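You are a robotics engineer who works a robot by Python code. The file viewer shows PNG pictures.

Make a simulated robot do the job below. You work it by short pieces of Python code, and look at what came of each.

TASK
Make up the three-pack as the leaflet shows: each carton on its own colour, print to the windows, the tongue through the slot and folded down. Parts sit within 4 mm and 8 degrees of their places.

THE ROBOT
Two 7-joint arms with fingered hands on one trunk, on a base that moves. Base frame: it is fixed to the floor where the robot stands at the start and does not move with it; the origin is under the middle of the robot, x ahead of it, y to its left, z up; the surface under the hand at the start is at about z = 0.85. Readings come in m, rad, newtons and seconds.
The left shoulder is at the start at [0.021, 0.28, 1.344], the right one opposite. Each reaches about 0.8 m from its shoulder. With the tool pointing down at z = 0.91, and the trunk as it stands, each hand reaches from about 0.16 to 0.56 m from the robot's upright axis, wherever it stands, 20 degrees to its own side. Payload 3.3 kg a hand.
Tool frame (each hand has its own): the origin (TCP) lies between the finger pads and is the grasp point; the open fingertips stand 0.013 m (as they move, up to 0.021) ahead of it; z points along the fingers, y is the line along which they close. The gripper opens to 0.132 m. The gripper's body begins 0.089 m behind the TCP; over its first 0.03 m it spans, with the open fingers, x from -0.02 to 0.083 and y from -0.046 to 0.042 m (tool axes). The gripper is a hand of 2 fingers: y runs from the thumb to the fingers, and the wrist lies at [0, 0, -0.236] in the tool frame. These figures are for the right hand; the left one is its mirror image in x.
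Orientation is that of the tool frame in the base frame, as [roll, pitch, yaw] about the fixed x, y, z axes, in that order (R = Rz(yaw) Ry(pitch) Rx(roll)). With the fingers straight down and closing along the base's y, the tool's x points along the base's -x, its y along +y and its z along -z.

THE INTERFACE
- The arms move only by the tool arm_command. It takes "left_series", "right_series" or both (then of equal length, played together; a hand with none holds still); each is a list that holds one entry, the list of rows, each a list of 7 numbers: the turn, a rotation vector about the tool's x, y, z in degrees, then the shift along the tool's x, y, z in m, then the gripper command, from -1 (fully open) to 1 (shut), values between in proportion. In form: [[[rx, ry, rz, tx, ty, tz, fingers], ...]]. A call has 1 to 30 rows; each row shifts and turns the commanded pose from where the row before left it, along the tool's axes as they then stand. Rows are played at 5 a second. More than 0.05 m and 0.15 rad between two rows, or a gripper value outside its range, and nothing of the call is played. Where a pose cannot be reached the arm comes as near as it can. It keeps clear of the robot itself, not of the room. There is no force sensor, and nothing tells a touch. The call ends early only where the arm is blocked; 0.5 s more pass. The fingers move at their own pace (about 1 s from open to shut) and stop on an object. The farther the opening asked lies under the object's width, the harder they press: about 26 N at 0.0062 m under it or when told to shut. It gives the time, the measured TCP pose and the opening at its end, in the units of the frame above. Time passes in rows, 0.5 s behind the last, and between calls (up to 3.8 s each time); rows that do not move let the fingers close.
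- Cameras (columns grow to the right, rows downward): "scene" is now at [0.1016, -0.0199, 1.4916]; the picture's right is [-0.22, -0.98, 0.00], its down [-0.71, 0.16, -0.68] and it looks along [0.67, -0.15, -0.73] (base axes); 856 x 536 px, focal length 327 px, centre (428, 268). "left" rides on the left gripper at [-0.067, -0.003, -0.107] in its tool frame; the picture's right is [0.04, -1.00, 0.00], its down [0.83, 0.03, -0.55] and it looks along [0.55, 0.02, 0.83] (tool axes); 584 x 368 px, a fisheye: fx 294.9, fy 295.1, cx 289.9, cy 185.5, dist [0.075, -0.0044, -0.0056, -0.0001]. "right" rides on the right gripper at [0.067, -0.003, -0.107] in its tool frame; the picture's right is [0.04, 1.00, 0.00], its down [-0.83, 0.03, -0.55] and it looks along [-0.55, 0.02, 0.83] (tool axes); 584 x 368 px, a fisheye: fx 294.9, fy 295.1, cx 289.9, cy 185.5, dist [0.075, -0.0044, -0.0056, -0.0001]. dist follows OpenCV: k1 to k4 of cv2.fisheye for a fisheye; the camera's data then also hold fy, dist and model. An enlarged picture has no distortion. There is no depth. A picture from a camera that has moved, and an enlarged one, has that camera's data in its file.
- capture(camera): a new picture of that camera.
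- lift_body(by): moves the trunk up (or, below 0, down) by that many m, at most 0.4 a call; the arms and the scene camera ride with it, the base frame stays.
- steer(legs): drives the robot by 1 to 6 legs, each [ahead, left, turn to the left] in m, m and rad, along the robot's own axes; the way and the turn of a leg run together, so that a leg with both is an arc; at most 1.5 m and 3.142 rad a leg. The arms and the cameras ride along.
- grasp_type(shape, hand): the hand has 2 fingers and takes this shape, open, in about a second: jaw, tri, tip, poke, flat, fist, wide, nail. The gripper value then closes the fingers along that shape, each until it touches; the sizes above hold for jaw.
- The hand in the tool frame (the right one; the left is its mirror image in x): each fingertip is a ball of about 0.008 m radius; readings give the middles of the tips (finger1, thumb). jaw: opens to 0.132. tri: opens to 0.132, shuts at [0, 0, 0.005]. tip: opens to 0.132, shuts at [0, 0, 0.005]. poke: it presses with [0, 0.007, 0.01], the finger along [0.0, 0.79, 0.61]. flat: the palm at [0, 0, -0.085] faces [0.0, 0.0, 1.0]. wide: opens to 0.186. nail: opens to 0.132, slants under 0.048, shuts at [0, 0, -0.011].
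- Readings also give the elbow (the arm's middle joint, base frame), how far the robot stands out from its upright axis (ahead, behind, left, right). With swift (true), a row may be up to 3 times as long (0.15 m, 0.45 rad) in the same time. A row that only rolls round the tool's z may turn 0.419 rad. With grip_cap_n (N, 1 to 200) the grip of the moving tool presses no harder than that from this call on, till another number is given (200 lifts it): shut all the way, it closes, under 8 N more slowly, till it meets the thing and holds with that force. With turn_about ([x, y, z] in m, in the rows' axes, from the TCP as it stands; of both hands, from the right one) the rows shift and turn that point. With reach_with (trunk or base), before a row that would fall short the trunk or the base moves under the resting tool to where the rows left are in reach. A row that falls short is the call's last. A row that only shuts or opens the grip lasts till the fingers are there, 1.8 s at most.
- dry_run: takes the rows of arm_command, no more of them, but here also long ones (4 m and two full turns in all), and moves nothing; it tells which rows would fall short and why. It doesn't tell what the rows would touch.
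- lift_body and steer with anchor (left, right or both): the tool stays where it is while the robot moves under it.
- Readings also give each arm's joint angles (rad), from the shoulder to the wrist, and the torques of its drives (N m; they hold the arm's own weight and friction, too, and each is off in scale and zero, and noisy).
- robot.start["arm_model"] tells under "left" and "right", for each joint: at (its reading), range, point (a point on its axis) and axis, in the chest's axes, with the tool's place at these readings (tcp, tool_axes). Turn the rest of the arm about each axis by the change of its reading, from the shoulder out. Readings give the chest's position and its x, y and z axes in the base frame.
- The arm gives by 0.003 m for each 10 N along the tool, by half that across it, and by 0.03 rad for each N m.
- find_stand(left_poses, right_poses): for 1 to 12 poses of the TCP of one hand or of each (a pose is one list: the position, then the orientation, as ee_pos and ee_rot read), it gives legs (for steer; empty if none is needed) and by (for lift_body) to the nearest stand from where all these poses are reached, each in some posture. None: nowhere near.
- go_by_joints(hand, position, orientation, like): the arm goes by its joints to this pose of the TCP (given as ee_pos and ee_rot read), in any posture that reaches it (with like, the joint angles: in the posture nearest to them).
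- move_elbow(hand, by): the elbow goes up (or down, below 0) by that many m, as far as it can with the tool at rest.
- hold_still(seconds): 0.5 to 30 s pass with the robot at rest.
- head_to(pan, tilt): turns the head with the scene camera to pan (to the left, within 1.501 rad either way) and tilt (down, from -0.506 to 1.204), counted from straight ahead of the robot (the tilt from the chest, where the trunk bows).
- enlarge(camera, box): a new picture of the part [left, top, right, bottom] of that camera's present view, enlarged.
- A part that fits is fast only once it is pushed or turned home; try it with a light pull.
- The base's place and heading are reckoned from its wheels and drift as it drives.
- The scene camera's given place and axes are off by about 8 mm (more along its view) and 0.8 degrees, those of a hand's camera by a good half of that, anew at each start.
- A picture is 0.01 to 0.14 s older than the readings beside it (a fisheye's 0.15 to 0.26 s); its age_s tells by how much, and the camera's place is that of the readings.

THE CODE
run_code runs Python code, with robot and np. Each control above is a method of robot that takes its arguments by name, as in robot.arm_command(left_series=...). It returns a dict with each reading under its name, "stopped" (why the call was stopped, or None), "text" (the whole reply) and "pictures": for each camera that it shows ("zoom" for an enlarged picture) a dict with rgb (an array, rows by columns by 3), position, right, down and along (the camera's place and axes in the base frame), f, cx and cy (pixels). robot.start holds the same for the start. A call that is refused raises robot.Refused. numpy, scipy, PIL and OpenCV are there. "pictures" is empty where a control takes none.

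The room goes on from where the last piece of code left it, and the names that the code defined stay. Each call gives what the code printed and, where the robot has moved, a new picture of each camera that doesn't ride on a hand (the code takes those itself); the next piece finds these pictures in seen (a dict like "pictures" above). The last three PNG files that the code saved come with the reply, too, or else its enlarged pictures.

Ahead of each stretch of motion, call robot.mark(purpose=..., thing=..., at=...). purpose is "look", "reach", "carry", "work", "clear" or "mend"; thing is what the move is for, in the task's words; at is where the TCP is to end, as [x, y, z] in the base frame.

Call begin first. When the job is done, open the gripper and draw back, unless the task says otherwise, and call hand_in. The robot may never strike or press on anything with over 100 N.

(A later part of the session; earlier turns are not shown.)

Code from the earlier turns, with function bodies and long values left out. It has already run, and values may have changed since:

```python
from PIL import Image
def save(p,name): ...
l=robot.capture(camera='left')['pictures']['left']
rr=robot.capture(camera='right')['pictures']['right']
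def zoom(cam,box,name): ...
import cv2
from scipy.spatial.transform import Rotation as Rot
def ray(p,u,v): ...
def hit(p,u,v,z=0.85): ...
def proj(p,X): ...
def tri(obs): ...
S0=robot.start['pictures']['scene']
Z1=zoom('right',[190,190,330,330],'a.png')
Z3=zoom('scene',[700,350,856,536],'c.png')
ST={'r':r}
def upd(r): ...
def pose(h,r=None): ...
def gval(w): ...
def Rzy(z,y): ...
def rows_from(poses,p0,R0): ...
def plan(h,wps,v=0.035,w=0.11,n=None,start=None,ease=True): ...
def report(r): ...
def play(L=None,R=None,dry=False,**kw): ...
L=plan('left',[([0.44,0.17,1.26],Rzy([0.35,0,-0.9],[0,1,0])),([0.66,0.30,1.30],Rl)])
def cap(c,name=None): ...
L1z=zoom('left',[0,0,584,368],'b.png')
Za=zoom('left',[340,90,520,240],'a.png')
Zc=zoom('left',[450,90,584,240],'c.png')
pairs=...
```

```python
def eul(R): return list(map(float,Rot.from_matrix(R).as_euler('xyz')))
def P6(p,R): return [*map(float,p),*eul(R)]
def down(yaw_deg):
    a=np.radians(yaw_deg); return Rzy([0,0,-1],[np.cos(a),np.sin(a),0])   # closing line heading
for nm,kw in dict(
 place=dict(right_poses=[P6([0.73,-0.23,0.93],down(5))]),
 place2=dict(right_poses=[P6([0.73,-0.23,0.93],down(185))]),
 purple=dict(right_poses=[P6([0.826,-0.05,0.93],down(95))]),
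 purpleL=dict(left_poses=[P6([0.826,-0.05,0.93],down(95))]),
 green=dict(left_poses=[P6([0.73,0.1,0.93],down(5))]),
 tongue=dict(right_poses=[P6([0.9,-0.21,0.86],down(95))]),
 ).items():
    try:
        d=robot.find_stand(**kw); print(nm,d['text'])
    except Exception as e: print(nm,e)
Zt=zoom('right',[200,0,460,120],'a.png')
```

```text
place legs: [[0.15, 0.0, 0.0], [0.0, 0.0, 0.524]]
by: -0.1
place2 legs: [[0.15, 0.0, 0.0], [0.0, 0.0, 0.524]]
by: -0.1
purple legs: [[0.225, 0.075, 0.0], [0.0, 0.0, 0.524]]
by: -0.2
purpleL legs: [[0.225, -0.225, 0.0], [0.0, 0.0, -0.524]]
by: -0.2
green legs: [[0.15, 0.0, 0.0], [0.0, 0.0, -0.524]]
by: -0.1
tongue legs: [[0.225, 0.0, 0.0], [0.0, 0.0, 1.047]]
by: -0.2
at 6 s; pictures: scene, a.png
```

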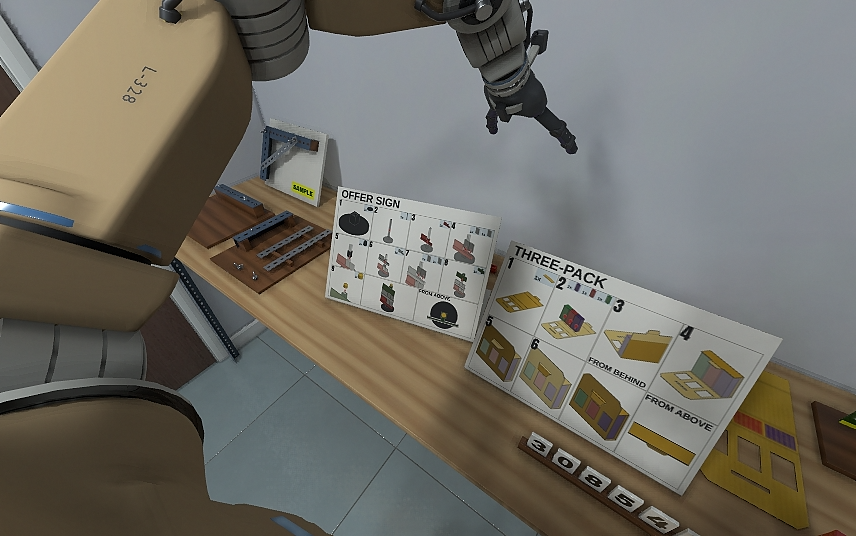

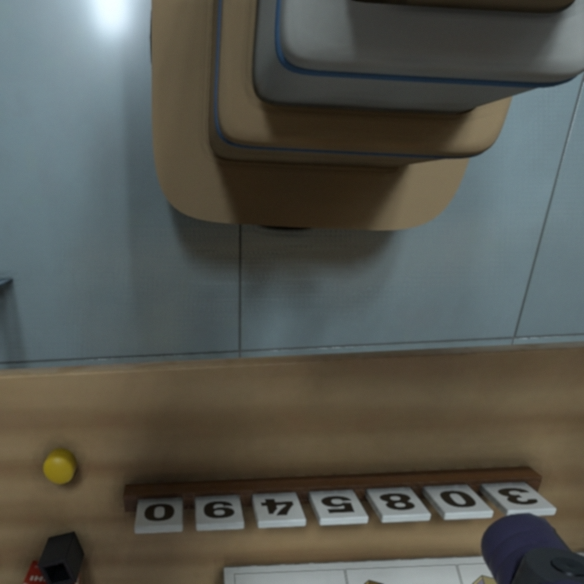

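```python
def xz(o1,d1,o2,d2):
    A=np.array([[d1[0],-d2[0]],[d1[2],-d2[2]]]); t=np.linalg.solve(A,(o2-o1)[[0,2]]); return o1+d1*t[0]
print('white top front',xz(*ray(Zt,430,79),*ray(l,330,168)))
print('base',hit(Zt,330,230,0.1),hit(Zt,330,230,0.25),hit(Zt,155,150,0.25))
X=xz(*ray(Zt,430,79),*ray(l,330,168))
print(hit(Zt,277,30,X[2]),hit(l,277,180,X[2]),hit(l,387,180,X[2]))
for z in (0.4,0.5,0.6,0.7): print(z,hit(Zt,350,158,z),hit(Zt,215,100,z))
print('edge',hit(Zt,20,372),hit(Zt,560,347))
up=cv2.resize(l['rgb'][100:368,220:440],None,fx=3,fy=3,interpolation=cv2.INTER_CUBIC); Image.fromarray(up).save('a.png')
AM=robot.start['arm_model']
def fk_chain(h,q):
    m=AM[h]; Rc=np.eye(3); tc=np.zeros(3); pts=[]; axs=[]
    for i in range(7):
        p=np.array(m['point'][i]); a=np.array(m['axis'][i]); a=a/np.linalg.norm(a)
        pts.append(Rc@p+tc); axs.append(Rc@a)
        Ri=Rot.from_rotvec(a*(q[i]-m['at'][i])).as_matrix()
        tc=Rc@(p-Ri@p)+tc; Rc=Rc@Ri
    return Rc@np.array(m['tcp'])+tc, Rc@np.array(m['tool_axes']).T, np.array(pts), np.array(axs)
def chest(r=None):
    r=r or ST['r']; return np.array(r['chest position']),np.array(r['chest axes']).T
def fk(h,q,ch=None):
    c,C=ch or chest(); p,R,pts,axs=fk_chain(h,q); return c+C@p,C@R,c+pts@C.T,axs@C.T
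for h in ('left','right'):
    p,R,pts,_=fk(h,ST['r'][h+'_joint angles']); print(p-pose(h)[0],Rot.from_matrix(R@pose(h)[1].T).as_rotvec()); print(pts)
    print(fk_chain(h,np.zeros(7)))
```

```text
white top front [0.1262 0.0088 0.6581]
base [0.2502 0.0654 0.1   ] [0.2468 0.0328 0.25  ] [ 0.1563 -0.2454  0.25  ]
[ 0.1013 -0.1241  0.6581] [0.0988 0.1365 0.6581] [ 0.0884 -0.1249  0.6581]
0.4 [0.1645 0.0116 0.4   ] [ 0.1146 -0.1642  0.4   ]
0.5 [ 0.1713 -0.0115  0.5   ] [ 0.1271 -0.1671  0.5   ]
0.6 [ 0.178  -0.0346  0.6   ] [ 0.1396 -0.17    0.6   ]
0.7 [ 0.1847 -0.0577  0.7   ] [ 0.1521 -0.1729  0.7   ]
edge [ 0.3315 -0.3128  0.85  ] [0.2985 0.0825 0.85  ]
[-0.0053  0.0025  0.0031] [-0.0008 -0.0017  0.0011]
[[0.0207 0.217  1.3438]
 [0.0207 0.2831 1.3438]
 [0.0845 0.3178 1.3925]
 [0.2504 0.3777 1.4985]
 [0.4324 0.2962 1.5141]
 [0.4876 0.3033 1.4704]
 [0.5266 0.3033 1.4316]]
(array([ 0.0177,  0.2805, -0.7956]), array([[-0.    ,  1.    ,  0.0036],
       [ 1.    ,  0.    , -0.0006],
       [-0.0006,  0.0036, -1.    ]]), array([[ 0.0149,  0.2151,  0.0008],
       [ 0.0149,  0.2812,  0.0007],
       [ 0.0152,  0.281 , -0.0867],
       [ 0.0442,  0.2809, -0.2904],
       [ 0.0167,  0.2807, -0.4885],
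       [ 0.0169,  0.2807, -0.5593],
       [ 0.0171,  0.2806, -0.6143]]), array([[ 0.    , -1.    ,  0.0007],
       [ 1.    , -0.    ,  0.0037],
       [-0.0037,  0.0007,  1.    ],
       [ 0.    , -1.    ,  0.0007],
       [ 1.    ,  0.0001,  0.0037],
       [ 0.0001, -1.    ,  0.0006],
       [-0.0036,  0.0006,  1.    ]]))
[-0.0036  0.0013  0.0027] [-0.0007 -0.0033  0.0006]
[[ 0.0207 -0.2113  1.3443]
 [ 0.0207 -0.2774  1.3443]
 [ 0.0882 -0.3193  1.3807]
 [ 0.258  -0.3923  1.4713]
 [ 0.255  -0.1925  1.4639]
 [ 0.2863 -0.1864  1.4007]
 [ 0.2864 -0.1863  1.3457]]
(array([ 0.0178, -0.2799, -0.7951]), array([[ 0.    ,  1.    ,  0.0037],
       [ 1.    ,  0.    , -0.0008],
       [-0.0008,  0.0037, -1.    ]]), array([[ 0.0149, -0.2132,  0.0011],
       [ 0.0149, -0.2793,  0.0012],
       [ 0.0152, -0.2793, -0.0862],
       [ 0.0443, -0.2795, -0.2899],
       [ 0.0168, -0.2797, -0.488 ],
       [ 0.0171, -0.2797, -0.5588],
       [ 0.0172, -0.2798, -0.6138]]), array([[ 0.    , -1.    ,  0.0007],
       [-1.    ,  0.    , -0.0037],
       [ 0.0038, -0.0008, -1.    ],
       [-0.    , -1.    ,  0.0008],
       [-1.    ,  0.0001, -0.0037],
       [-0.0001, -1.    ,  0.0008],
       [ 0.0037, -0.0008, -1.    ]]))
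at 6 s; pictures: a.png
```

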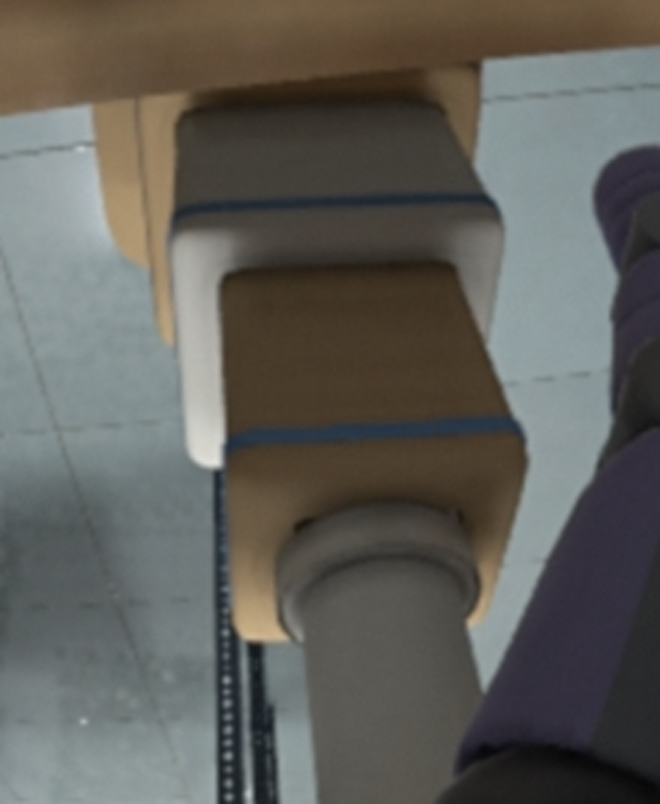

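```python
f=lambda u,v:(220+u/3,100+v/3)
for z in (0.8,0.85,0.9,0.95,1.0):
    print(z,[hit(l,*f(u,v),z)[:2] for u,v in [(375,450),(260,640),(226,480),(525,470),(232,620)]])
print('white');
for z in (0.6,0.66,0.7):
    print(z,[hit(l,*f(u,v),z)[:2] for u,v in [(340,222),(200,465),(174,250),(500,240)]])
print('ring')
for z in (0.9,0.95,1.0): print(z,[hit(l,*f(u,v),z)[:2] for u,v in [(280,590),(478,585),(375,535)]])
print('edge',hit(l,100,165),hit(l,300,128),hit(l,500,113))
Zt2=zoom('right',[230,0,430,30],'a.png')
```

```text
0.8 [array([ 0.0073, -0.007 ]), array([-0.2355,  0.0756]), array([-0.0181,  0.0995]), array([-0.0242, -0.1238]), array([-0.2013,  0.0997])]
0.85 [array([0.0599, 0.0042]), array([-0.1549,  0.0773]), array([0.0375, 0.0984]), array([ 0.0321, -0.0992]), array([-0.1246,  0.0986])]
0.9 [array([0.1126, 0.0153]), array([-0.0743,  0.079 ]), array([0.0931, 0.0974]), array([ 0.0884, -0.0746]), array([-0.048 ,  0.0976])]
0.95 [array([0.1653, 0.0265]), array([0.0063, 0.0806]), array([0.1487, 0.0963]), array([ 0.1447, -0.05  ]), array([0.0287, 0.0965])]
1.0 [array([0.218 , 0.0377]), array([0.0868, 0.0823]), array([0.2043, 0.0952]), array([ 0.201 , -0.0254]), array([0.1053, 0.0954])]
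white
0.6 [array([ 0.074 , -0.0026]), array([-0.216,  0.13 ]), array([0.0516, 0.1392]), array([ 0.0504, -0.1457])]
0.66 [array([0.111 , 0.0062]), array([-0.1516,  0.1262]), array([0.0907, 0.1346]), array([ 0.0896, -0.1234])]
0.7 [array([0.1357, 0.012 ]), array([-0.1087,  0.1237]), array([0.1168, 0.1315]), array([ 0.1158, -0.1085])]
ring
0.9 [array([-0.0147,  0.066 ]), array([-0.0226, -0.0647]), array([0.038 , 0.0093])]
0.95 [array([0.057 , 0.0696]), array([ 0.0503, -0.0416]), array([0.1018, 0.0214])]
1.0 [array([0.1287, 0.0733]), array([ 0.1231, -0.0185]), array([0.1656, 0.0335])]
edge [0.2642 0.4183 0.85  ] [0.3057 0.0834 0.85  ] [ 0.3309 -0.2291  0.85  ]
at 6 s; pictures: a.png
```

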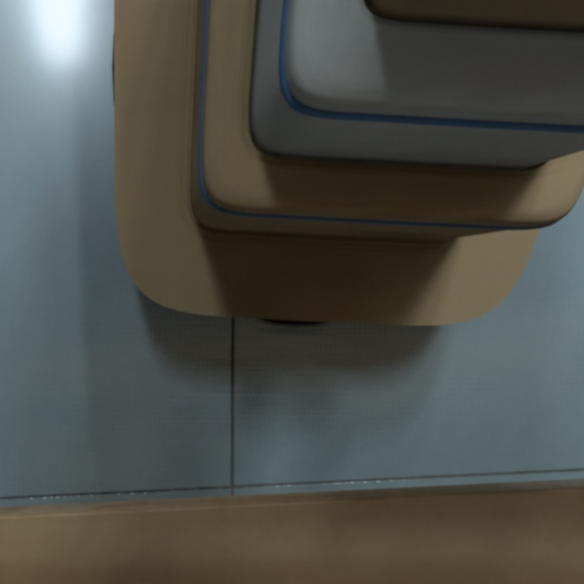

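```python
from scipy.optimize import least_squares
print({k:v for k,v in d.items() if k!='text'})
def chest_at(x,y,hd,dz=0):
    C=Rot.from_euler('z',hd).as_matrix(); C0=Rot.from_euler('y',0.007).as_matrix()
    return np.array([x,y,1.3435+dz])+C@np.array([0.005,0,0]),C@C0
def ik(h,p,R,q0,ch,wq=0.002,elb=None):
    lo,hi=np.array(AM[h]['range']).T; q0=np.clip(q0,lo+0.021,hi-0.021)
    def f(q):
        pp,RR,pts,_=fk(h,q,ch)
        e=[*(pp-p),*(0.3*Rot.from_matrix(RR@R.T).as_rotvec()),*(wq*(q-q0))]
        return np.array(e)
    s=least_squares(f,q0,bounds=(lo+0.02,hi-0.02),xtol=1e-6,ftol=1e-6); return s.x,np.linalg.norm(s.fun[:6])
LEAF=np.array([[0.469,0.278,0.85],[0.505,-0.142,0.85],[0.653,-0.133,1.12],[0.615,0.283,1.12]])
def dist_quad(P,Q):
    o=Q[0];a=Q[1]-o;b=Q[3]-o
    s=np.clip((P-o)@a/(a@a),0,1);t=np.clip((P-o)@b/(b@b),0,1)
    return np.linalg.norm(P-(o+s[:,None]*a+t[:,None]*b),axis=1)
def spheres(h,q,ch):
    p,R,pts,ax=fk(h,q,ch); S=[]
    def seg(a,b,r,n=6,name=''):
        for t in np.linspace(0,1,n): S.append((*(a+(b-a)*t),r,name))
    seg(pts[2],pts[3],0.07,name='upper'); seg(pts[3],pts[4],0.06,name='fore'); seg(pts[4],pts[5],0.06,3,'wrist'); seg(pts[5],p-R[:,2]*0.12,0.047,4,'hand')
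    sx=1 if h=='right' else -1
    S.append((*(p+R@np.array([sx*0.068,0,-0.112])),0.027,'cam'))
    return S
def clear(h,q,ch):
    S=spheres(h,q,ch); P=np.array([s[:3] for s in S]); r=np.array([s[3] for s in S]); d=dist_quad(P,LEAF)-r; i=d.argmin()
    return round(d[i],3),S[i][4]
qr=np.array(ST['r']['right_joint angles'])
for (x,y,hd,dz) in [(0.16,-0.03,35,-0.05),(0.16,-0.05,45,-0.05),(0.16,-0.05,45,0)]:
    ch=chest_at(x,y,np.radians(hd),dz); print('stand',x,y,hd,dz,'shoulder',fk('right',qr,ch)[2][1])
    q=qr.copy()
    for nm,p,R in [('redplace y+x',[0.728,-0.227,0.935],down(5)),('green y+x',[0.73,0.098,0.93],down(5)),('purple y+y',[0.826,-0.052,0.93],down(95)),('purpleplace y+x',[0.733,-0.274,0.935],down(5)),('red y+x',[0.511,-0.30,0.93],down(0))]:
        q,e=ik('right',np.array(p),R,q,ch); print(nm,q.round(2),round(e,4),clear('right',q,ch),fk('right',q,ch)[2][3])
```

```text
{'stopped': None, 'legs': [[0.225, 0.0, 0.0], [0.0, 0.0, 1.047]], 'by': -0.2, 'pictures': {}}
stand 0.16 -0.03 35 -0.05 shoulder [ 0.3365 -0.2474  1.2945]
redplace y+x [ 1.65  1.14 -1.92  1.56 -1.29  0.04  2.51] 0.0 (np.float64(0.069), 'wrist') [ 0.601  -0.3724  1.2959]
green y+x [ 1.56 -0.09 -2.55  0.44 -0.97  0.83  2.91] 0.0058 (np.float64(0.038), 'wrist') [ 0.5487 -0.0479  1.2662]
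purple y+y [ 1.54  0.24 -2.55  0.4  -0.98  0.84  0.98] 0.0079 (np.float64(0.065), 'fore') [ 0.6013 -0.1274  1.2619]
purpleplace y+x [ 1.92  1.2  -2.32  1.56 -1.15  0.13  2.43] 0.0001 (np.float64(0.096), 'cam') [ 0.5893 -0.3927  1.3188]
red y+x [ 0.87  1.7  -1.35  2.49 -1.2  -0.31  2.93] 0.0113 (np.float64(0.095), 'cam') [ 0.5019 -0.4885  1.3052]
stand 0.16 -0.05 45 -0.05 shoulder [ 0.3716 -0.2334  1.2945]
redplace y+x [ 1.7   1.43 -1.95  1.76 -1.32 -0.03  2.59] 0.0 (np.float64(0.069), 'wrist') [ 0.6203 -0.3874  1.2925]
green y+x [ 1.59  0.25 -2.1   0.75 -1.21  0.39  2.83] 0.0001 (np.float64(0.049), 'wrist') [ 0.6104 -0.0647  1.2859]
purple y+y [ 1.74  0.59 -2.55  0.94 -0.87  0.6   1.2 ] 0.0 (np.float64(0.105), 'fore') [ 0.6541 -0.16    1.3143]
purpleplace y+x [ 2.04  1.55 -2.28  1.72 -1.33 -0.03  2.43] 0.0001 (np.float64(0.096), 'cam') [ 0.6007 -0.4154  1.2908]
red y+x [-0.36  2.1  -0.98  2.49 -0.16 -0.37  2.71] 0.0274 (np.float64(0.093), 'cam') [ 0.6004 -0.3777  1.4061]
stand 0.16 -0.05 45 0 shoulder [ 0.3716 -0.2334  1.3445]
redplace y+x [ 1.55  1.38 -2.    1.69 -1.11 -0.06  2.57] 0.0 (np.float64(0.069), 'wrist') [ 0.6274 -0.3748  1.3306]
green y+x [ 1.5   0.19 -2.26  0.66 -1.03  0.49  2.9 ] 0.0002 (np.float64(0.049), 'wrist') [ 0.5991 -0.0538  1.3053]
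purple y+y [ 1.59  0.54 -2.55  0.82 -0.76  0.61  1.23] 0.0 (np.float64(0.108), 'fore') [ 0.6509 -0.1484  1.3253]
purpleplace y+x [ 1.86  1.47 -2.37  1.66 -1.06 -0.01  2.44] 0.0001 (np.float64(0.096), 'cam') [ 0.6121 -0.4     1.3392]
red y+x [ 1.66  1.92 -2.39  2.49 -1.09 -0.59  2.79] 0.0 (np.float64(0.1), 'cam') [ 0.5136 -0.4877  1.3169]
at 6 s; pictures: none, as the robot has not moved
```

```python
def emu(h,wps,stand,start=None):
    x,y,hd,dz=stand; c,C=chest_at(x,y,np.radians(hd),dz); c0,C0=chest()
    M=C0@C.T
    ps=[(c0+M@(np.array(p)-c),M@R,-1) for p,R in wps]
    rows=rows_from(ps,*pose(h))
    try: return robot.dry_run(**{h+'_series':[rows]})['text']
    except Exception as e: return str(e)
W=[([0.80,-0.06,1.12],down(95)),([0.826,-0.052,0.93],down(95)),([0.80,-0.1,1.0],down(70)),([0.733,-0.274,0.95],down(5)),([0.733,-0.274,1.02],down(5)),
   ([0.511,-0.30,1.02],down(0)),([0.511,-0.30,0.93],down(0)),([0.511,-0.30,1.0],down(0)),([0.728,-0.227,0.935],down(5)),([0.75,-0.2,1.03],down(5)),([0.76,-0.05,1.03],down(95)),([0.73,0.098,1.0],down(185)),([0.73,0.098,0.93],down(185)),([0.76,-0.05,1.0],down(95)),([0.724,-0.18,0.935],down(5))]
for st in [(0.16,0.0,38,0),(0.16,0.0,45,0),(0.16,-0.03,42,0),(0.16,0.0,38,-0.05)]:
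    print(st); print(emu('right',W,st))
```

```text
(0.16, 0.0, 38, 0)
right hand would fall short: row 6, 7, 8, 9 (row 6: joint 5 at its end (1 is at the shoulder); short by 0.193 m and 0.07 rad; another posture of the arm reaches the last pose; with reach_with the robot looks for a place from which the rows are in reach)
right fingertips at the last pose, as now bent (base frame): [[0.397, -0.529, 0.932], [0.273, -0.449, 0.932]]
(0.16, 0.0, 45, 0)
right hand would fall short: row 6, 7, 8, 12, 13, 14 (row 6: joint 4 at its end (1 is at the shoulder); short by 0.043 m and 0.017 rad; another posture of the arm reaches the last pose; with reach_with the robot looks for a place from which the rows are in reach)
right fingertips at the last pose, as now bent (base frame): [[0.33, -0.573, 0.932], [0.216, -0.478, 0.932]]
(0.16, -0.03, 42, 0)
right hand would fall short: row 6, 7, 8, 9 (row 6: joint 3, 5 at its end (1 is at the shoulder); short by 0.216 m and 0.087 rad; another posture of the arm reaches the last pose; with reach_with the robot looks for a place from which the rows are in reach)
right fingertips at the last pose, as now bent (base frame): [[0.379, -0.533, 0.932], [0.261, -0.444, 0.932]]
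(0.16, 0.0, 38, -0.05)
right hand would fall short: row 5, 6, 7, 8, 9 (row 5: joint 3, 5 at its end (1 is at the shoulder); short by 0.012 m and 0.0 rad; another posture of the arm reaches the last pose; with reach_with the robot looks for a place from which the rows are in reach)
right fingertips at the last pose, as now bent (base frame): [[0.397, -0.529, 0.982], [0.273, -0.449, 0.982]]
at 6 s; pictures: scene
```

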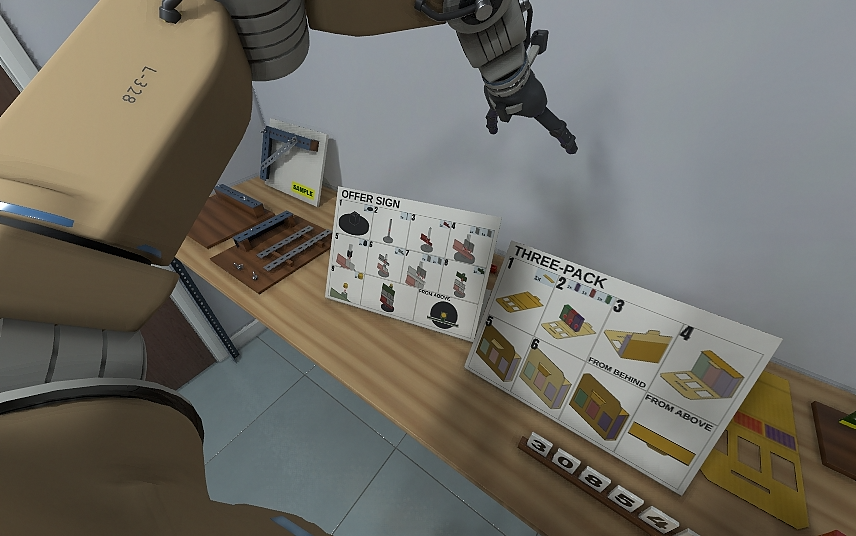

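```python
Zp=zoom('left',[500,80,584,220],'a.png')
Zq=zoom('right',[60,250,230,368],'b.png')
Zr=zoom('right',[180,160,250,245],'c.png')
```

```text
at 6 s; pictures: a.png, b.png, c.png
```

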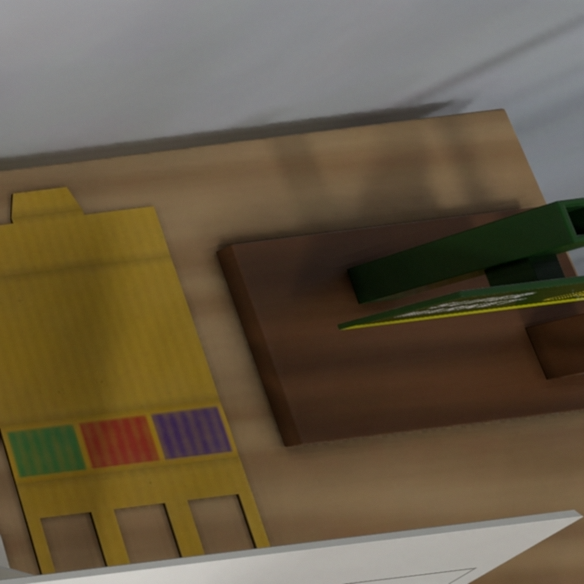

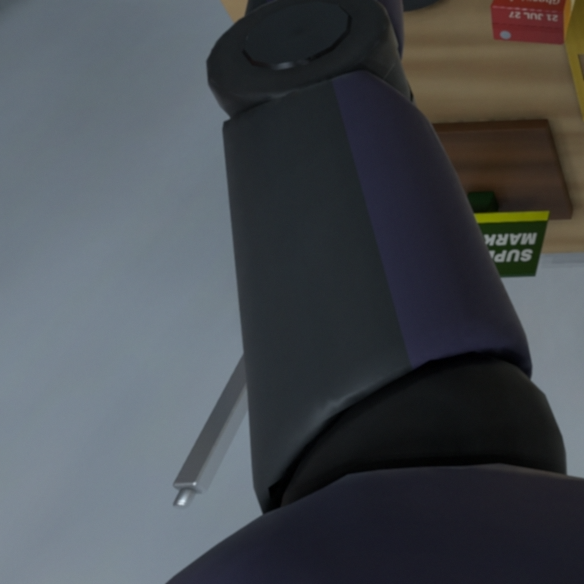

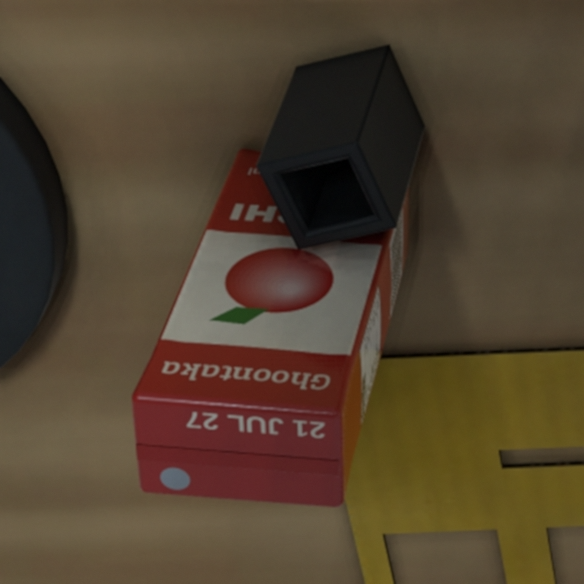

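```python
b=hit(Zr,241,149,0.85); print('bottom front right',b)
o,dd=ray(Zr,135,398); t=np.linalg.lstsq(dd[:2,None],(b-o)[:2],rcond=None)[0][0]; top=o+t*dd; print('top',top)
H=top[2]
C=np.array([hit(Zr,*a,H) for a in [(135,398),(342,411),(341,506),(142,491)]]); print(C,C.mean(0),np.linalg.norm(C[1]-C[0]),np.linalg.norm(C[2]-C[1]),np.degrees(np.arctan2(*(C[1]-C[0])[[1,0]])))
print('sleeve',[hit(Zr,*a,0.85) for a in [(296,66),(389,45),(425,129)]],[hit(Zr,*a,0.895) for a in [(257,166),(356,141),(395,229),(299,249)]])
print('sign low left',tri([(Zp,339,329),(Zq,548,212)]))
print('sign top left',tri([(Zp,470,283),(Zq,536,276)]))
print('post foot',hit(Zp,355,285,0.862),'holder',hit(Zp,540,350,0.862))
for x in (0.75,0.8,0.85):
    o,dd=ray(Zq,182,503); print('pole top',o+dd*(x-o[0])/dd[0])
print('post top',tri([(S0,503,190),(Zp,578,215)]))
```

```text
bottom front right [ 0.499  -0.3233  0.85  ]
top [ 0.4994 -0.3225  0.9485]
[[ 0.4994 -0.3225  0.9485]
 [ 0.5014 -0.2783  0.9485]
 [ 0.5293 -0.281   0.9485]
 [ 0.5265 -0.325   0.9485]] [ 0.5142 -0.3017  0.9485] 0.04426870020980847 0.02807874325623891 87.47218771641562
sleeve [array([ 0.4736, -0.3066,  0.85  ]), array([ 0.4667, -0.2828,  0.85  ]), array([ 0.4911, -0.2755,  0.85  ])] [array([ 0.4741, -0.3059,  0.895 ]), array([ 0.4663, -0.2824,  0.895 ]), array([ 0.4907, -0.2753,  0.895 ]), array([ 0.4975, -0.2986,  0.895 ])]
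sign low left (array([ 0.7895, -0.3301,  0.8971]), [0.001750821453197809, 0.0017508214531979111])
sign top left (array([ 0.7931, -0.3294,  0.9582]), [0.004894773393809922, 0.00489477339380992])
post foot [ 0.8315 -0.393   0.862 ] holder [ 0.7816 -0.4987  0.862 ]
pole top [ 0.75   -0.4965  1.1211]
pole top [ 0.8    -0.5256  1.1069]
pole top [ 0.85   -0.5547  1.0927]
post top (array([ 0.8318, -0.4   ,  0.9633]), [0.0001825969050022853, 0.00018259690500241558])
at 6 s; pictures: none, as the robot has not moved
```

```python
robot.mark(purpose='reach',thing='red carton',at=[0.514,-0.302,1.02])
upd(robot.head_to(pan=-0.75,tilt=0.85))
Rr=plan('right',[([0.44,-0.27,1.12],down(140),gval(0.09)),([0.514,-0.302,1.015],down(177),gval(0.06))],v=0.04,w=0.125)
Ll=plan('left',[([0.42,0.30,1.28],Rzy([0.5,0,-0.866],[0,1,0]))],n=len(Rr))
print(len(Rr)); d=play(L=Ll,R=Rr,dry=True)
if 'every row' in d['text']:
    r=play(L=Ll,R=Rr)
    V1=cap('right','a.png'); V1z=zoom('right',[150,40,440,330],'b.png')
```

```text
14
every row is in reach
left fingertips at the last pose, as now bent (base frame): [[0.42, 0.374, 1.276], [0.421, 0.225, 1.276]]
right fingertips at the last pose, as now bent (base frame): [[0.44, -0.299, 1.012], [0.588, -0.307, 1.013]]
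left err mm [-2.6  0.2  0. ] deg [-0.327  -0.023   0.0742]
right err mm [ 1.8 -1.1  1.4] deg [ 0.098  -0.3259  0.1232]
stopped None t 10.9
left [0.4174 0.3002 1.28  ] [-3.135  0.524 -3.137] w 0.132 q [2.613, 0.789, -2.054, 2.145, -1.286, 0.239, -1.834] elb [0.1444, 0.4662, 1.5358]
right [ 0.5158 -0.3031  1.0164] [-3.136  0.002 -1.621] w 0.0576 q [1.719, 0.274, -2.231, 0.869, -1.152, 0.494, -0.862] elb [0.304, -0.337, 1.373]
base [0.0014, 0.0003, -0.002] chest [0.0062, 0.0002, 1.3485] [0.0069, 0.0003, 1.0] [-0.625, 0.136]
at 11 s; pictures: scene, a.png, b.png
```

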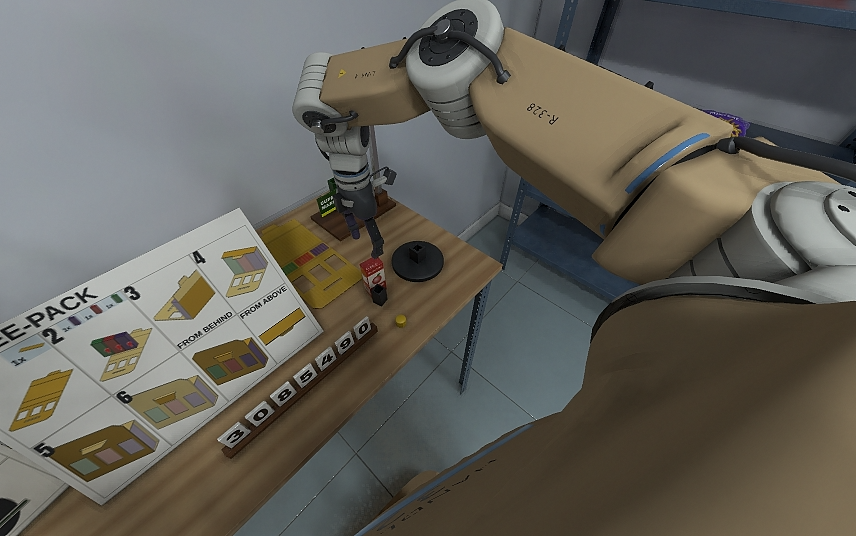

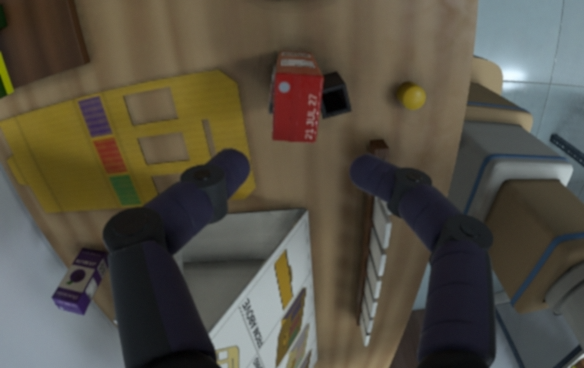

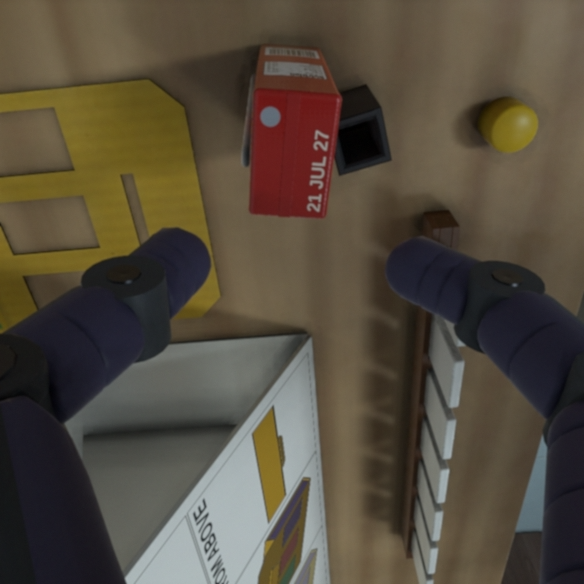

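```python
P_start=pose('right',robot.start)
P_V1=pose('right')
V1a=zoom('right',[245,35,365,155],'a.png')
V1b=zoom('right',[60,60,250,230],'b.png')
S2=zoom('scene',[250,205,430,335],'c.png')
print(ST['r']['right_fingertips'])
```

```text
[[0.0, 0.0363, 0.0059], [0.0007, -0.0385, 0.0048]]
at 11 s; pictures: a.png, b.png, c.png
```

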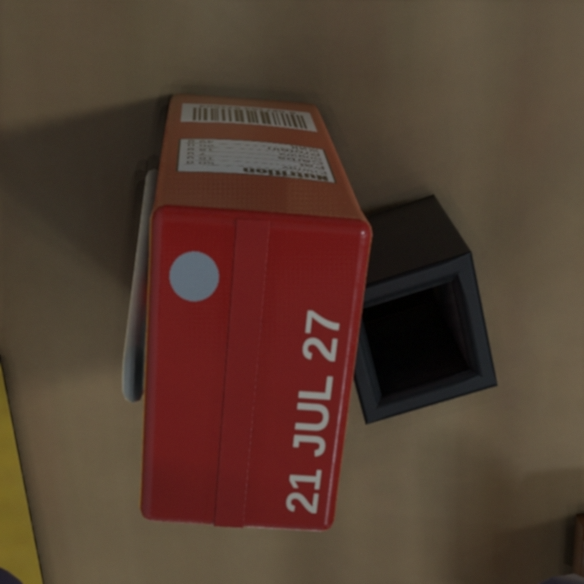

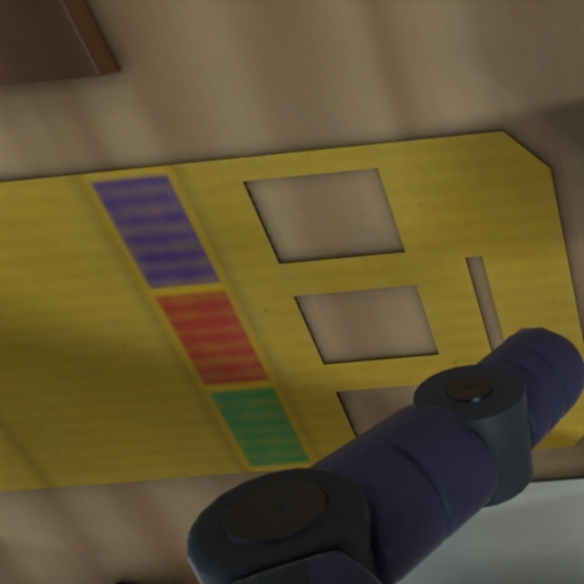

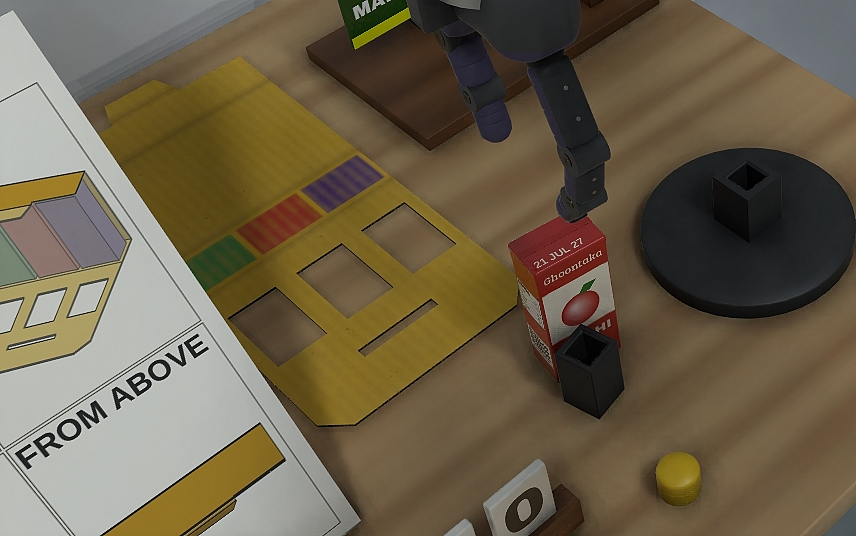

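```python
P_L1=(np.array([0.6606,0.3005,1.3009]),Rot.from_euler('xyz',[3.141,0.788,3.139]).as_matrix())
VIEWS={}; OBS=[]
def addview(name,p,cam,P=None,stand=0,grp=None):
    if cam=='scene': P=(np.array(p['position']),np.stack([p['right'],p['down'],p['along']],1))
    VIEWS[name]=dict(p=p,cam=cam,P=P,stand=stand,grp=grp or name)
def addobs(name,**k):
    for pt,(u,v) in k.items(): OBS.append((name,pt,u,v))
addview('Z1',Z1,'right',P_start,grp='r0');addview('Zr',Zr,'right',P_start,grp='r0');addview('V1a',V1a,'right',P_V1,grp='r1');addview('V1b',V1b,'right',P_V1,grp='r1')
addview('S2',S2,'scene');addview('Z3',Z3,'scene');addview('Zc',Zc,'left',P_L1,grp='l1');addview('Za',Za,'left',P_L1,grp='l1')
addobs('Z1',wRnR=(180,191),wRnL=(244,188),wRfR=(196,262),wRfL=(257,260),wMnR=(274,187),wMnL=(339,184),wMfR=(284,259),wMfL=(346,257),wLnR=(368,183),wLnL=(434,181),wLfR=(374,256),wLfL=(437,254),pfR=(201,333),pnR=(194,297),gnL=(447,288),gfL=(449,324),topR=(230,480),topL=(461,471),tongL=(379,495),tongR=(318,497),FLf=(415,79),FLs=(447,102),snR=(246,143),snL=(354,139))
addobs('V1b',wRfR=(244,182),wRnR=(378,168),wRnL=(405,252),wRfL=(279,263),wMfR=(294,296),wMnR=(416,286),wMnL=(439,354),wMfL=(324,364),wLfR=(336,392),pfR=(92,183),pnR=(167,175),pnL=(219,282),pfL=(151,289),gfL=(251,467),gnL=(309,462),FRs=(503,130),FRf=(551,167),sfR=(466,257),snR=(482,256))
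addobs('S2',wRfR=(405,202),wRnR=(456,243),wRnL=(413,272),wRfL=(362,230),wMfR=(342,243),wMnR=(393,286),wMnL=(347,318),wMfL=(297,272),wLfR=(275,287),wLnR=(327,333),wLnL=(277,366),pfR=(356,154),pnR=(385,177),pnL=(328,212),pfL=(302,190),topR=(241,57),tongR=(154,80),tongL=(104,108),FLs=(319,426),FLf=(355,425),sfR=(432,298),snR=(438,304),snL=(365,357),rfL=(527,273),rfR=(606,238),rbL=(509,245))
addobs('Z3',wRnR=(686,407),wRfR=(678,324),wRfL=(607,291),wMfL=(513,245),wMfR=(579,276),wMnR=(582,353),pfR=(679,251),topR=(663,88),FRs=(719,508),FRf=(687,515),FLf=(427,373))
addobs('Zc',pfR=(320,332),pnR=(331,368),gnL=(161,390),gfL=(151,352),wLfL=(176,422),wRfR=(336,404),topR=(268,171),tongL=(155,160),tongR=(199,155))
addobs('V1a',rbR=(153,205),rfR=(373,220),rfL=(333,530),rbL=(141,519),rdot=(194,276),rfRb=(314,103),sl1=(471,250),sl2=(497,385),sl3=(366,423))
addobs('Zr',rfR=(135,398),rfL=(342,411),rbL=(341,506),rbR=(142,491),rdot=(175,478),rfRb=(241,149),sl1=(257,166),sl2=(356,141),sl3=(395,229))
FLAT={'wRnR','wRnL','wRfR','wRfL','wMnR','wMnL','wMfR','wMfL','wLnR','wLnL','wLfR','wLfL','pfR','pnR','pfL','pnL','gnL','gfL','topR','topL','tongL','tongR','FLf','FLs','FRs','FRf','snR','snL','sfR'}
CAL={c:np.zeros(6) for c in ('left','right','scene')}; STAND={0:np.zeros(3)}; STAND_O={0:np.zeros(2)}
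def corr_ray(o,d,P,cal,sx=None,so=None,g=None):
    Rm=P[1]; o=o+Rm@cal[:3]; d=Rm@Rot.from_rotvec(cal[3:]).apply(Rm.T@d)
    if g is not None:
        Rg=Rot.from_rotvec(g[3:]); o=P[0]+g[:3]+Rg.apply(o-P[0]); d=Rg.apply(d)
    if sx is not None:
        Rz=Rot.from_euler('z',sx[2]); c=np.array([*so,0]); o=c+Rz.apply(o-c)+np.array([sx[0],sx[1],0]); d=Rz.apply(d)
    return o,d
def BA(flat=True,verbose=True):
    global PTS,ZB
    pts=sorted({o[1] for o in OBS}); cams=['left','right','scene']; grps=sorted({v['grp'] for v in VIEWS.values()}); sts=sorted({v['stand'] for v in VIEWS.values()}-{0})
    rays=[ray(VIEWS[n]['p'],u,v) for n,_,u,v in OBS]
    X0=[]
    for pt in pts:
        ob=[(VIEWS[n]['p'],u,v) for n,q,u,v in OBS if q==pt]
        X0.append(hit(*ob[0],0.852) if (pt in FLAT or len(ob)<2) else tri(ob)[0])
    nG=len(grps); i1=18; i2=i1+6*nG; i3=i2+3*len(sts)
    byv={n:[i for i,o in enumerate(OBS) if o[0]==n] for n in VIEWS}; byv={n:v for n,v in byv.items() if v}
    D=np.array([r_[1] for r_ in rays]); pi=np.array([pts.index(o[1]) for o in OBS]); fl=np.array([p in FLAT for p in pts])
    def f(x,full=False):
        X=x[i3+1:].reshape(-1,3); E=np.zeros((len(OBS),3))
        for n,idx in byv.items():
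            V=VIEWS[n]; ci=cams.index(V['cam']); gi=grps.index(V['grp'])
            sx=x[i2+3*sts.index(V['stand']):][:3] if V['stand'] else None
            Rm=V['P'][1]; cal=x[6*ci:6*ci+6]; g=x[i1+6*gi:i1+6*gi+6]
            o=rays[idx[0]][0]+Rm@cal[:3]; dd=D[idx]@(Rm@Rot.from_rotvec(cal[3:]).as_matrix()@Rm.T).T
            Rg=Rot.from_rotvec(g[3:]).as_matrix(); o=V['P'][0]+g[:3]+Rg@(o-V['P'][0]); dd=dd@Rg.T
            if sx is not None:
                Rz=Rot.from_euler('z',sx[2]).as_matrix(); c=np.array([*STAND_O[V['stand']],0]); o=c+Rz@(o-c)+np.array([sx[0],sx[1],0]); dd=dd@Rz.T
            w=X[pi[idx]]-o; w/=np.linalg.norm(w,axis=1)[:,None]; E[idx]=(w-dd)
        if full: return E
        pr=[x[0:3]/0.003,x[3:6]/0.006,x[6:9]/0.003,x[9:12]/0.006,x[12:15]/0.006,x[15:18]/0.01]
        G=x[i1:i2].reshape(-1,6); pr+=[(G[:,:3]/0.0007).ravel(),(G[:,3:]/0.002).ravel(),x[i2:i3]/0.02]
        pr+=[(X[fl,2]-x[i3])/(0.0003 if flat else 0.02),[(x[i3]-0.852)/0.01],((X-np.array(X0))/1.0).ravel()]
        return np.concatenate([E.ravel()/0.0012]+pr)
    x0=np.concatenate([np.zeros(i3),[0.852],np.array(X0).ravel()])
    s=least_squares(f,x0,x_scale=0.001,loss='soft_l1',f_scale=2.0); x=s.x
    for i,c in enumerate(cams): CAL[c]=x[6*i:6*i+6]
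    for i,st in enumerate(sts): STAND[st]=x[i2+3*i:i2+3*i+3]
    PTS=dict(zip(pts,x[i3+1:].reshape(-1,3))); ZB=x[i3]
    E=np.linalg.norm(f(x,True),axis=1)
    if verbose:
        print('rms mrad',1000*np.sqrt((E**2).mean()),'worst',[(OBS[i][:2],round(E[i]*1000,1)) for i in np.argsort(-E)[:4]])
        print({k:(v*1000).round(1) for k,v in CAL.items()},'ZB',ZB,STAND)
        print('grp',{g:(x[i1+6*i:i1+6*i+6]*1000).round(1) for i,g in enumerate(grps)})
BA(flat=False); print({k:round(v[2],4) for k,v in PTS.items() if k in FLAT})
BA()
for k,v in PTS.items(): print(k,v)
```

```text
rms mrad 0.7765377255227113 worst [(('S2', 'rfL'), np.float64(4.8)), (('S2', 'rbL'), np.float64(2.5)), (('Zr', 'rfR'), np.float64(2.3)), (('S2', 'rfR'), np.float64(1.9))]
{'left': array([ 0.2, -0.6, -0.1,  3.2,  3. ,  0.9]), 'right': array([-0.4, -7.4, -0.8, -9.6, -5.5,  1.3]), 'scene': array([ 9.9, -1.5,  8.7, -1.3, -1.9, -0.8])} ZB 0.8516270246382641 {0: array([0., 0., 0.])}
grp {'S2': array([-0.1, -0. , -0. , -0.1,  0.7, -0.5]), 'Z3': array([ 0.1,  0.1, -0. ,  0.6, -0. ,  0.7]), 'l1': array([-0. , -0. , -0. , -0.1,  0.3, -0.3]), 'r0': array([-0.1, -0.1,  0.1,  0.5, -1.5,  0.6]), 'r1': array([ 0.1,  0.1, -0. , -0.9,  0.6, -0.7])}
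{'FLf': np.float64(0.8525), 'FLs': np.float64(0.8556), 'FRf': np.float64(0.8516), 'FRs': np.float64(0.8509), 'gfL': np.float64(0.8511), 'gnL': np.float64(0.8513), 'pfL': np.float64(0.8521), 'pfR': np.float64(0.8514), 'pnL': np.float64(0.8517), 'pnR': np.float64(0.8508), 'sfR': np.float64(0.8518), 'snL': np.float64(0.8544), 'snR': np.float64(0.8514), 'tongL': np.float64(0.8502), 'tongR': np.float64(0.8499), 'topL': np.float64(0.8516), 'topR': np.float64(0.8493), 'wLfL': np.float64(0.8515), 'wLfR': np.float64(0.8509), 'wLnL': np.float64(0.8526), 'wLnR': np.float64(0.8535), 'wMfL': np.float64(0.8512), 'wMfR': np.float64(0.8513), 'wMnL': np.float64(0.8506), 'wMnR': np.float64(0.8514), 'wRfL': np.float64(0.8509), 'wRfR': np.float64(0.8514), 'wRnL': np.float64(0.8518), 'wRnR': np.float64(0.8512)}
rms mrad 0.8065356509317115 worst [(('S2', 'rfL'), np.float64(5.0)), (('Zr', 'rfR'), np.float64(2.3)), (('S2', 'rbL'), np.float64(2.3)), (('S2', 'rfR'), np.float64(1.8))]
{'left': array([ 0.5, -0.9,  0.6,  4.5,  1.8,  1.2]), 'right': array([-0.1, -8. , -1.2, -9.2, -7. , -0.6]), 'scene': array([10.3, -2. ,  7.5, -0.9, -2.8, -1.2])} ZB 0.8522097357767399 {0: array([0., 0., 0.])}
grp {'S2': array([-0.1, -0.1,  0. ,  0. ,  0.8, -0.6]), 'Z3': array([ 0.1,  0.1, -0. ,  0.7, -0.1,  0.8]), 'l1': array([ 0. , -0. , -0. , -0.2,  0.2, -0.4]), 'r0': array([-0.1, -0.1, -0.1,  0.6, -1.6,  0.8]), 'r1': array([ 0.1,  0.1,  0.1, -0.8,  0.5, -0.6])}
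FLf [ 0.5595 -0.1826  0.8522]
FLs [ 0.5731 -0.1666  0.8522]
FRf [ 0.5705 -0.3008  0.8522]
FRs [ 0.5868 -0.3144  0.8522]
gfL [ 0.7383 -0.1565  0.8522]
gnL [ 0.7077 -0.1592  0.8522]
pfL [ 0.7458 -0.2529  0.8522]
pfR [ 0.7495 -0.2973  0.8523]
pnL [ 0.716  -0.2556  0.8522]
pnR [ 0.7191 -0.2997  0.8522]
rbL [ 0.534  -0.2861  0.949 ]
rbR [ 0.5305 -0.3303  0.9494]
rdot [ 0.5254 -0.3217  0.9506]
rfL [ 0.5057 -0.2837  0.9491]
rfR [ 0.5021 -0.3281  0.9494]
rfRb [ 0.5032 -0.3274  0.8513]
sfR [ 0.6098 -0.2652  0.8522]
sl1 [ 0.4785 -0.3106  0.8952]
sl2 [ 0.4713 -0.2866  0.895 ]
sl3 [ 0.4951 -0.2799  0.8959]
snL [ 0.5984 -0.2117  0.8522]
snR [ 0.6031 -0.2655  0.8522]
tongL [ 0.9099 -0.1929  0.8522]
tongR [ 0.9132 -0.2322  0.8522]
topL [ 0.8815 -0.1406  0.8522]
topR [ 0.8953 -0.2888  0.8521]
wLfL [ 0.6801 -0.166   0.8522]
wLfR [ 0.6827 -0.2001  0.8522]
wLnL [ 0.6265 -0.1703  0.8522]
wLnR [ 0.6288 -0.2043  0.8522]
wMfL [ 0.6838 -0.2152  0.8522]
wMfR [ 0.6866 -0.2488  0.8522]
wMnL [ 0.6304 -0.2195  0.8521]
wMnR [ 0.6333 -0.2527  0.8522]
wRfL [ 0.6879 -0.2636  0.8522]
wRfR [ 0.6903 -0.2967  0.8522]
wRnL [ 0.6345 -0.2678  0.8522]
wRnR [ 0.6371 -0.3012  0.8522]
at 11 s; pictures: none, as the robot has not moved
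```

```python
def cproj(p,cam,P,X):
    cal=CAL[cam]; Rm=P[1]; Rc=Rm@Rot.from_rotvec(cal[3:]).as_matrix()@Rm.T
    q=dict(p); q['position']=np.array(p['position'])+Rm@cal[:3]
    for k in ('right','down','along'): q[k]=Rc@np.array(p[k])
    return proj(q,X)
def cpic(p,cam,P=None):
    if cam=='scene': P=(None,np.stack([p['right'],p['down'],p['along']],1))
    P=P or pose(cam)
    cal=CAL[cam]; Rm=P[1]; Rc=Rm@Rot.from_rotvec(cal[3:]).as_matrix()@Rm.T
    q=dict(p); q['position']=np.array(p['position'])+Rm@cal[:3]
    for k in ('right','down','along'): q[k]=Rc@np.array(p[k])
    return q
Vf=zoom('right',[195,70,425,270],'a.png')
tips=np.array([P_V1[0]+P_V1[1]@np.array(t) for t in ST['r']['right_fingertips']])
im=np.ascontiguousarray((Vf['rgb'].astype(float)*1.6).clip(0,255).astype(np.uint8))
for pp,col in ((Vf,(255,255,0)),(cpic(Vf,'right',P_V1),(0,255,0))):
    uv=proj(pp,tips); print(uv)
    for t,(u,v) in zip(tips,uv):
        rad=Vf['f']*0.008/((t-pp['position'])@pp['along']); cv2.circle(im,(int(u),int(v)),int(rad),col,1)
Image.fromarray(im).resize((1168,1168)).save('a.png')
```

```text
[[426.7607 299.291 ]
 [ 27.3268 285.8628]]
[[460.887  291.117 ]
 [ 65.9983 279.2758]]
at 11 s; pictures: a.png
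```

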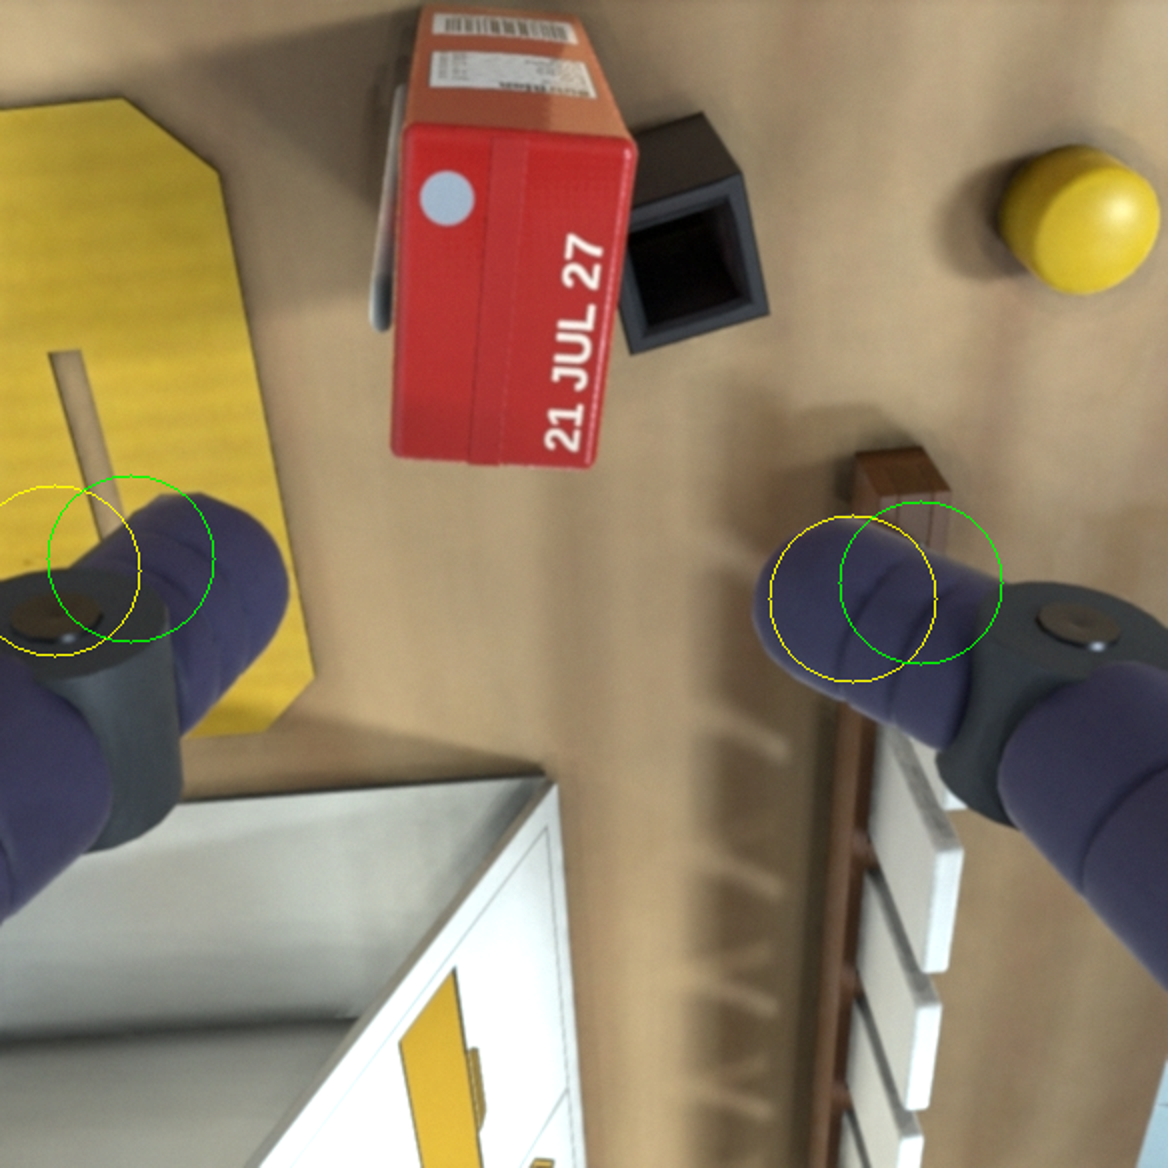

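```python
c=robot.capture(camera='right'); print(c['text'])
out=[]
for p,P,tp in ((rr,P_start,robot.start['right_fingertips']),(c['pictures']['right'],P_V1,ST['r']['right_fingertips'])):
    tips=np.array([P[0]+P[1]@np.array(t) for t in tp]); pp=cpic(p,'right',P)
    im=cv2.resize((p['rgb'].astype(float)*1.5).clip(0,255).astype(np.uint8),None,fx=2,fy=2,interpolation=cv2.INTER_CUBIC)
    for t,(u,v) in zip(tips,proj(pp,tips)):
        cv2.circle(im,(int(2*u),int(2*v)),int(2*p['f']*0.008/np.linalg.norm(t-pp['position'])),(0,255,0),1)
    out.append(im[200:560])
Image.fromarray(np.vstack(out)).save('a.png')
```

```text
taken
at 11 s; pictures: a.png
```

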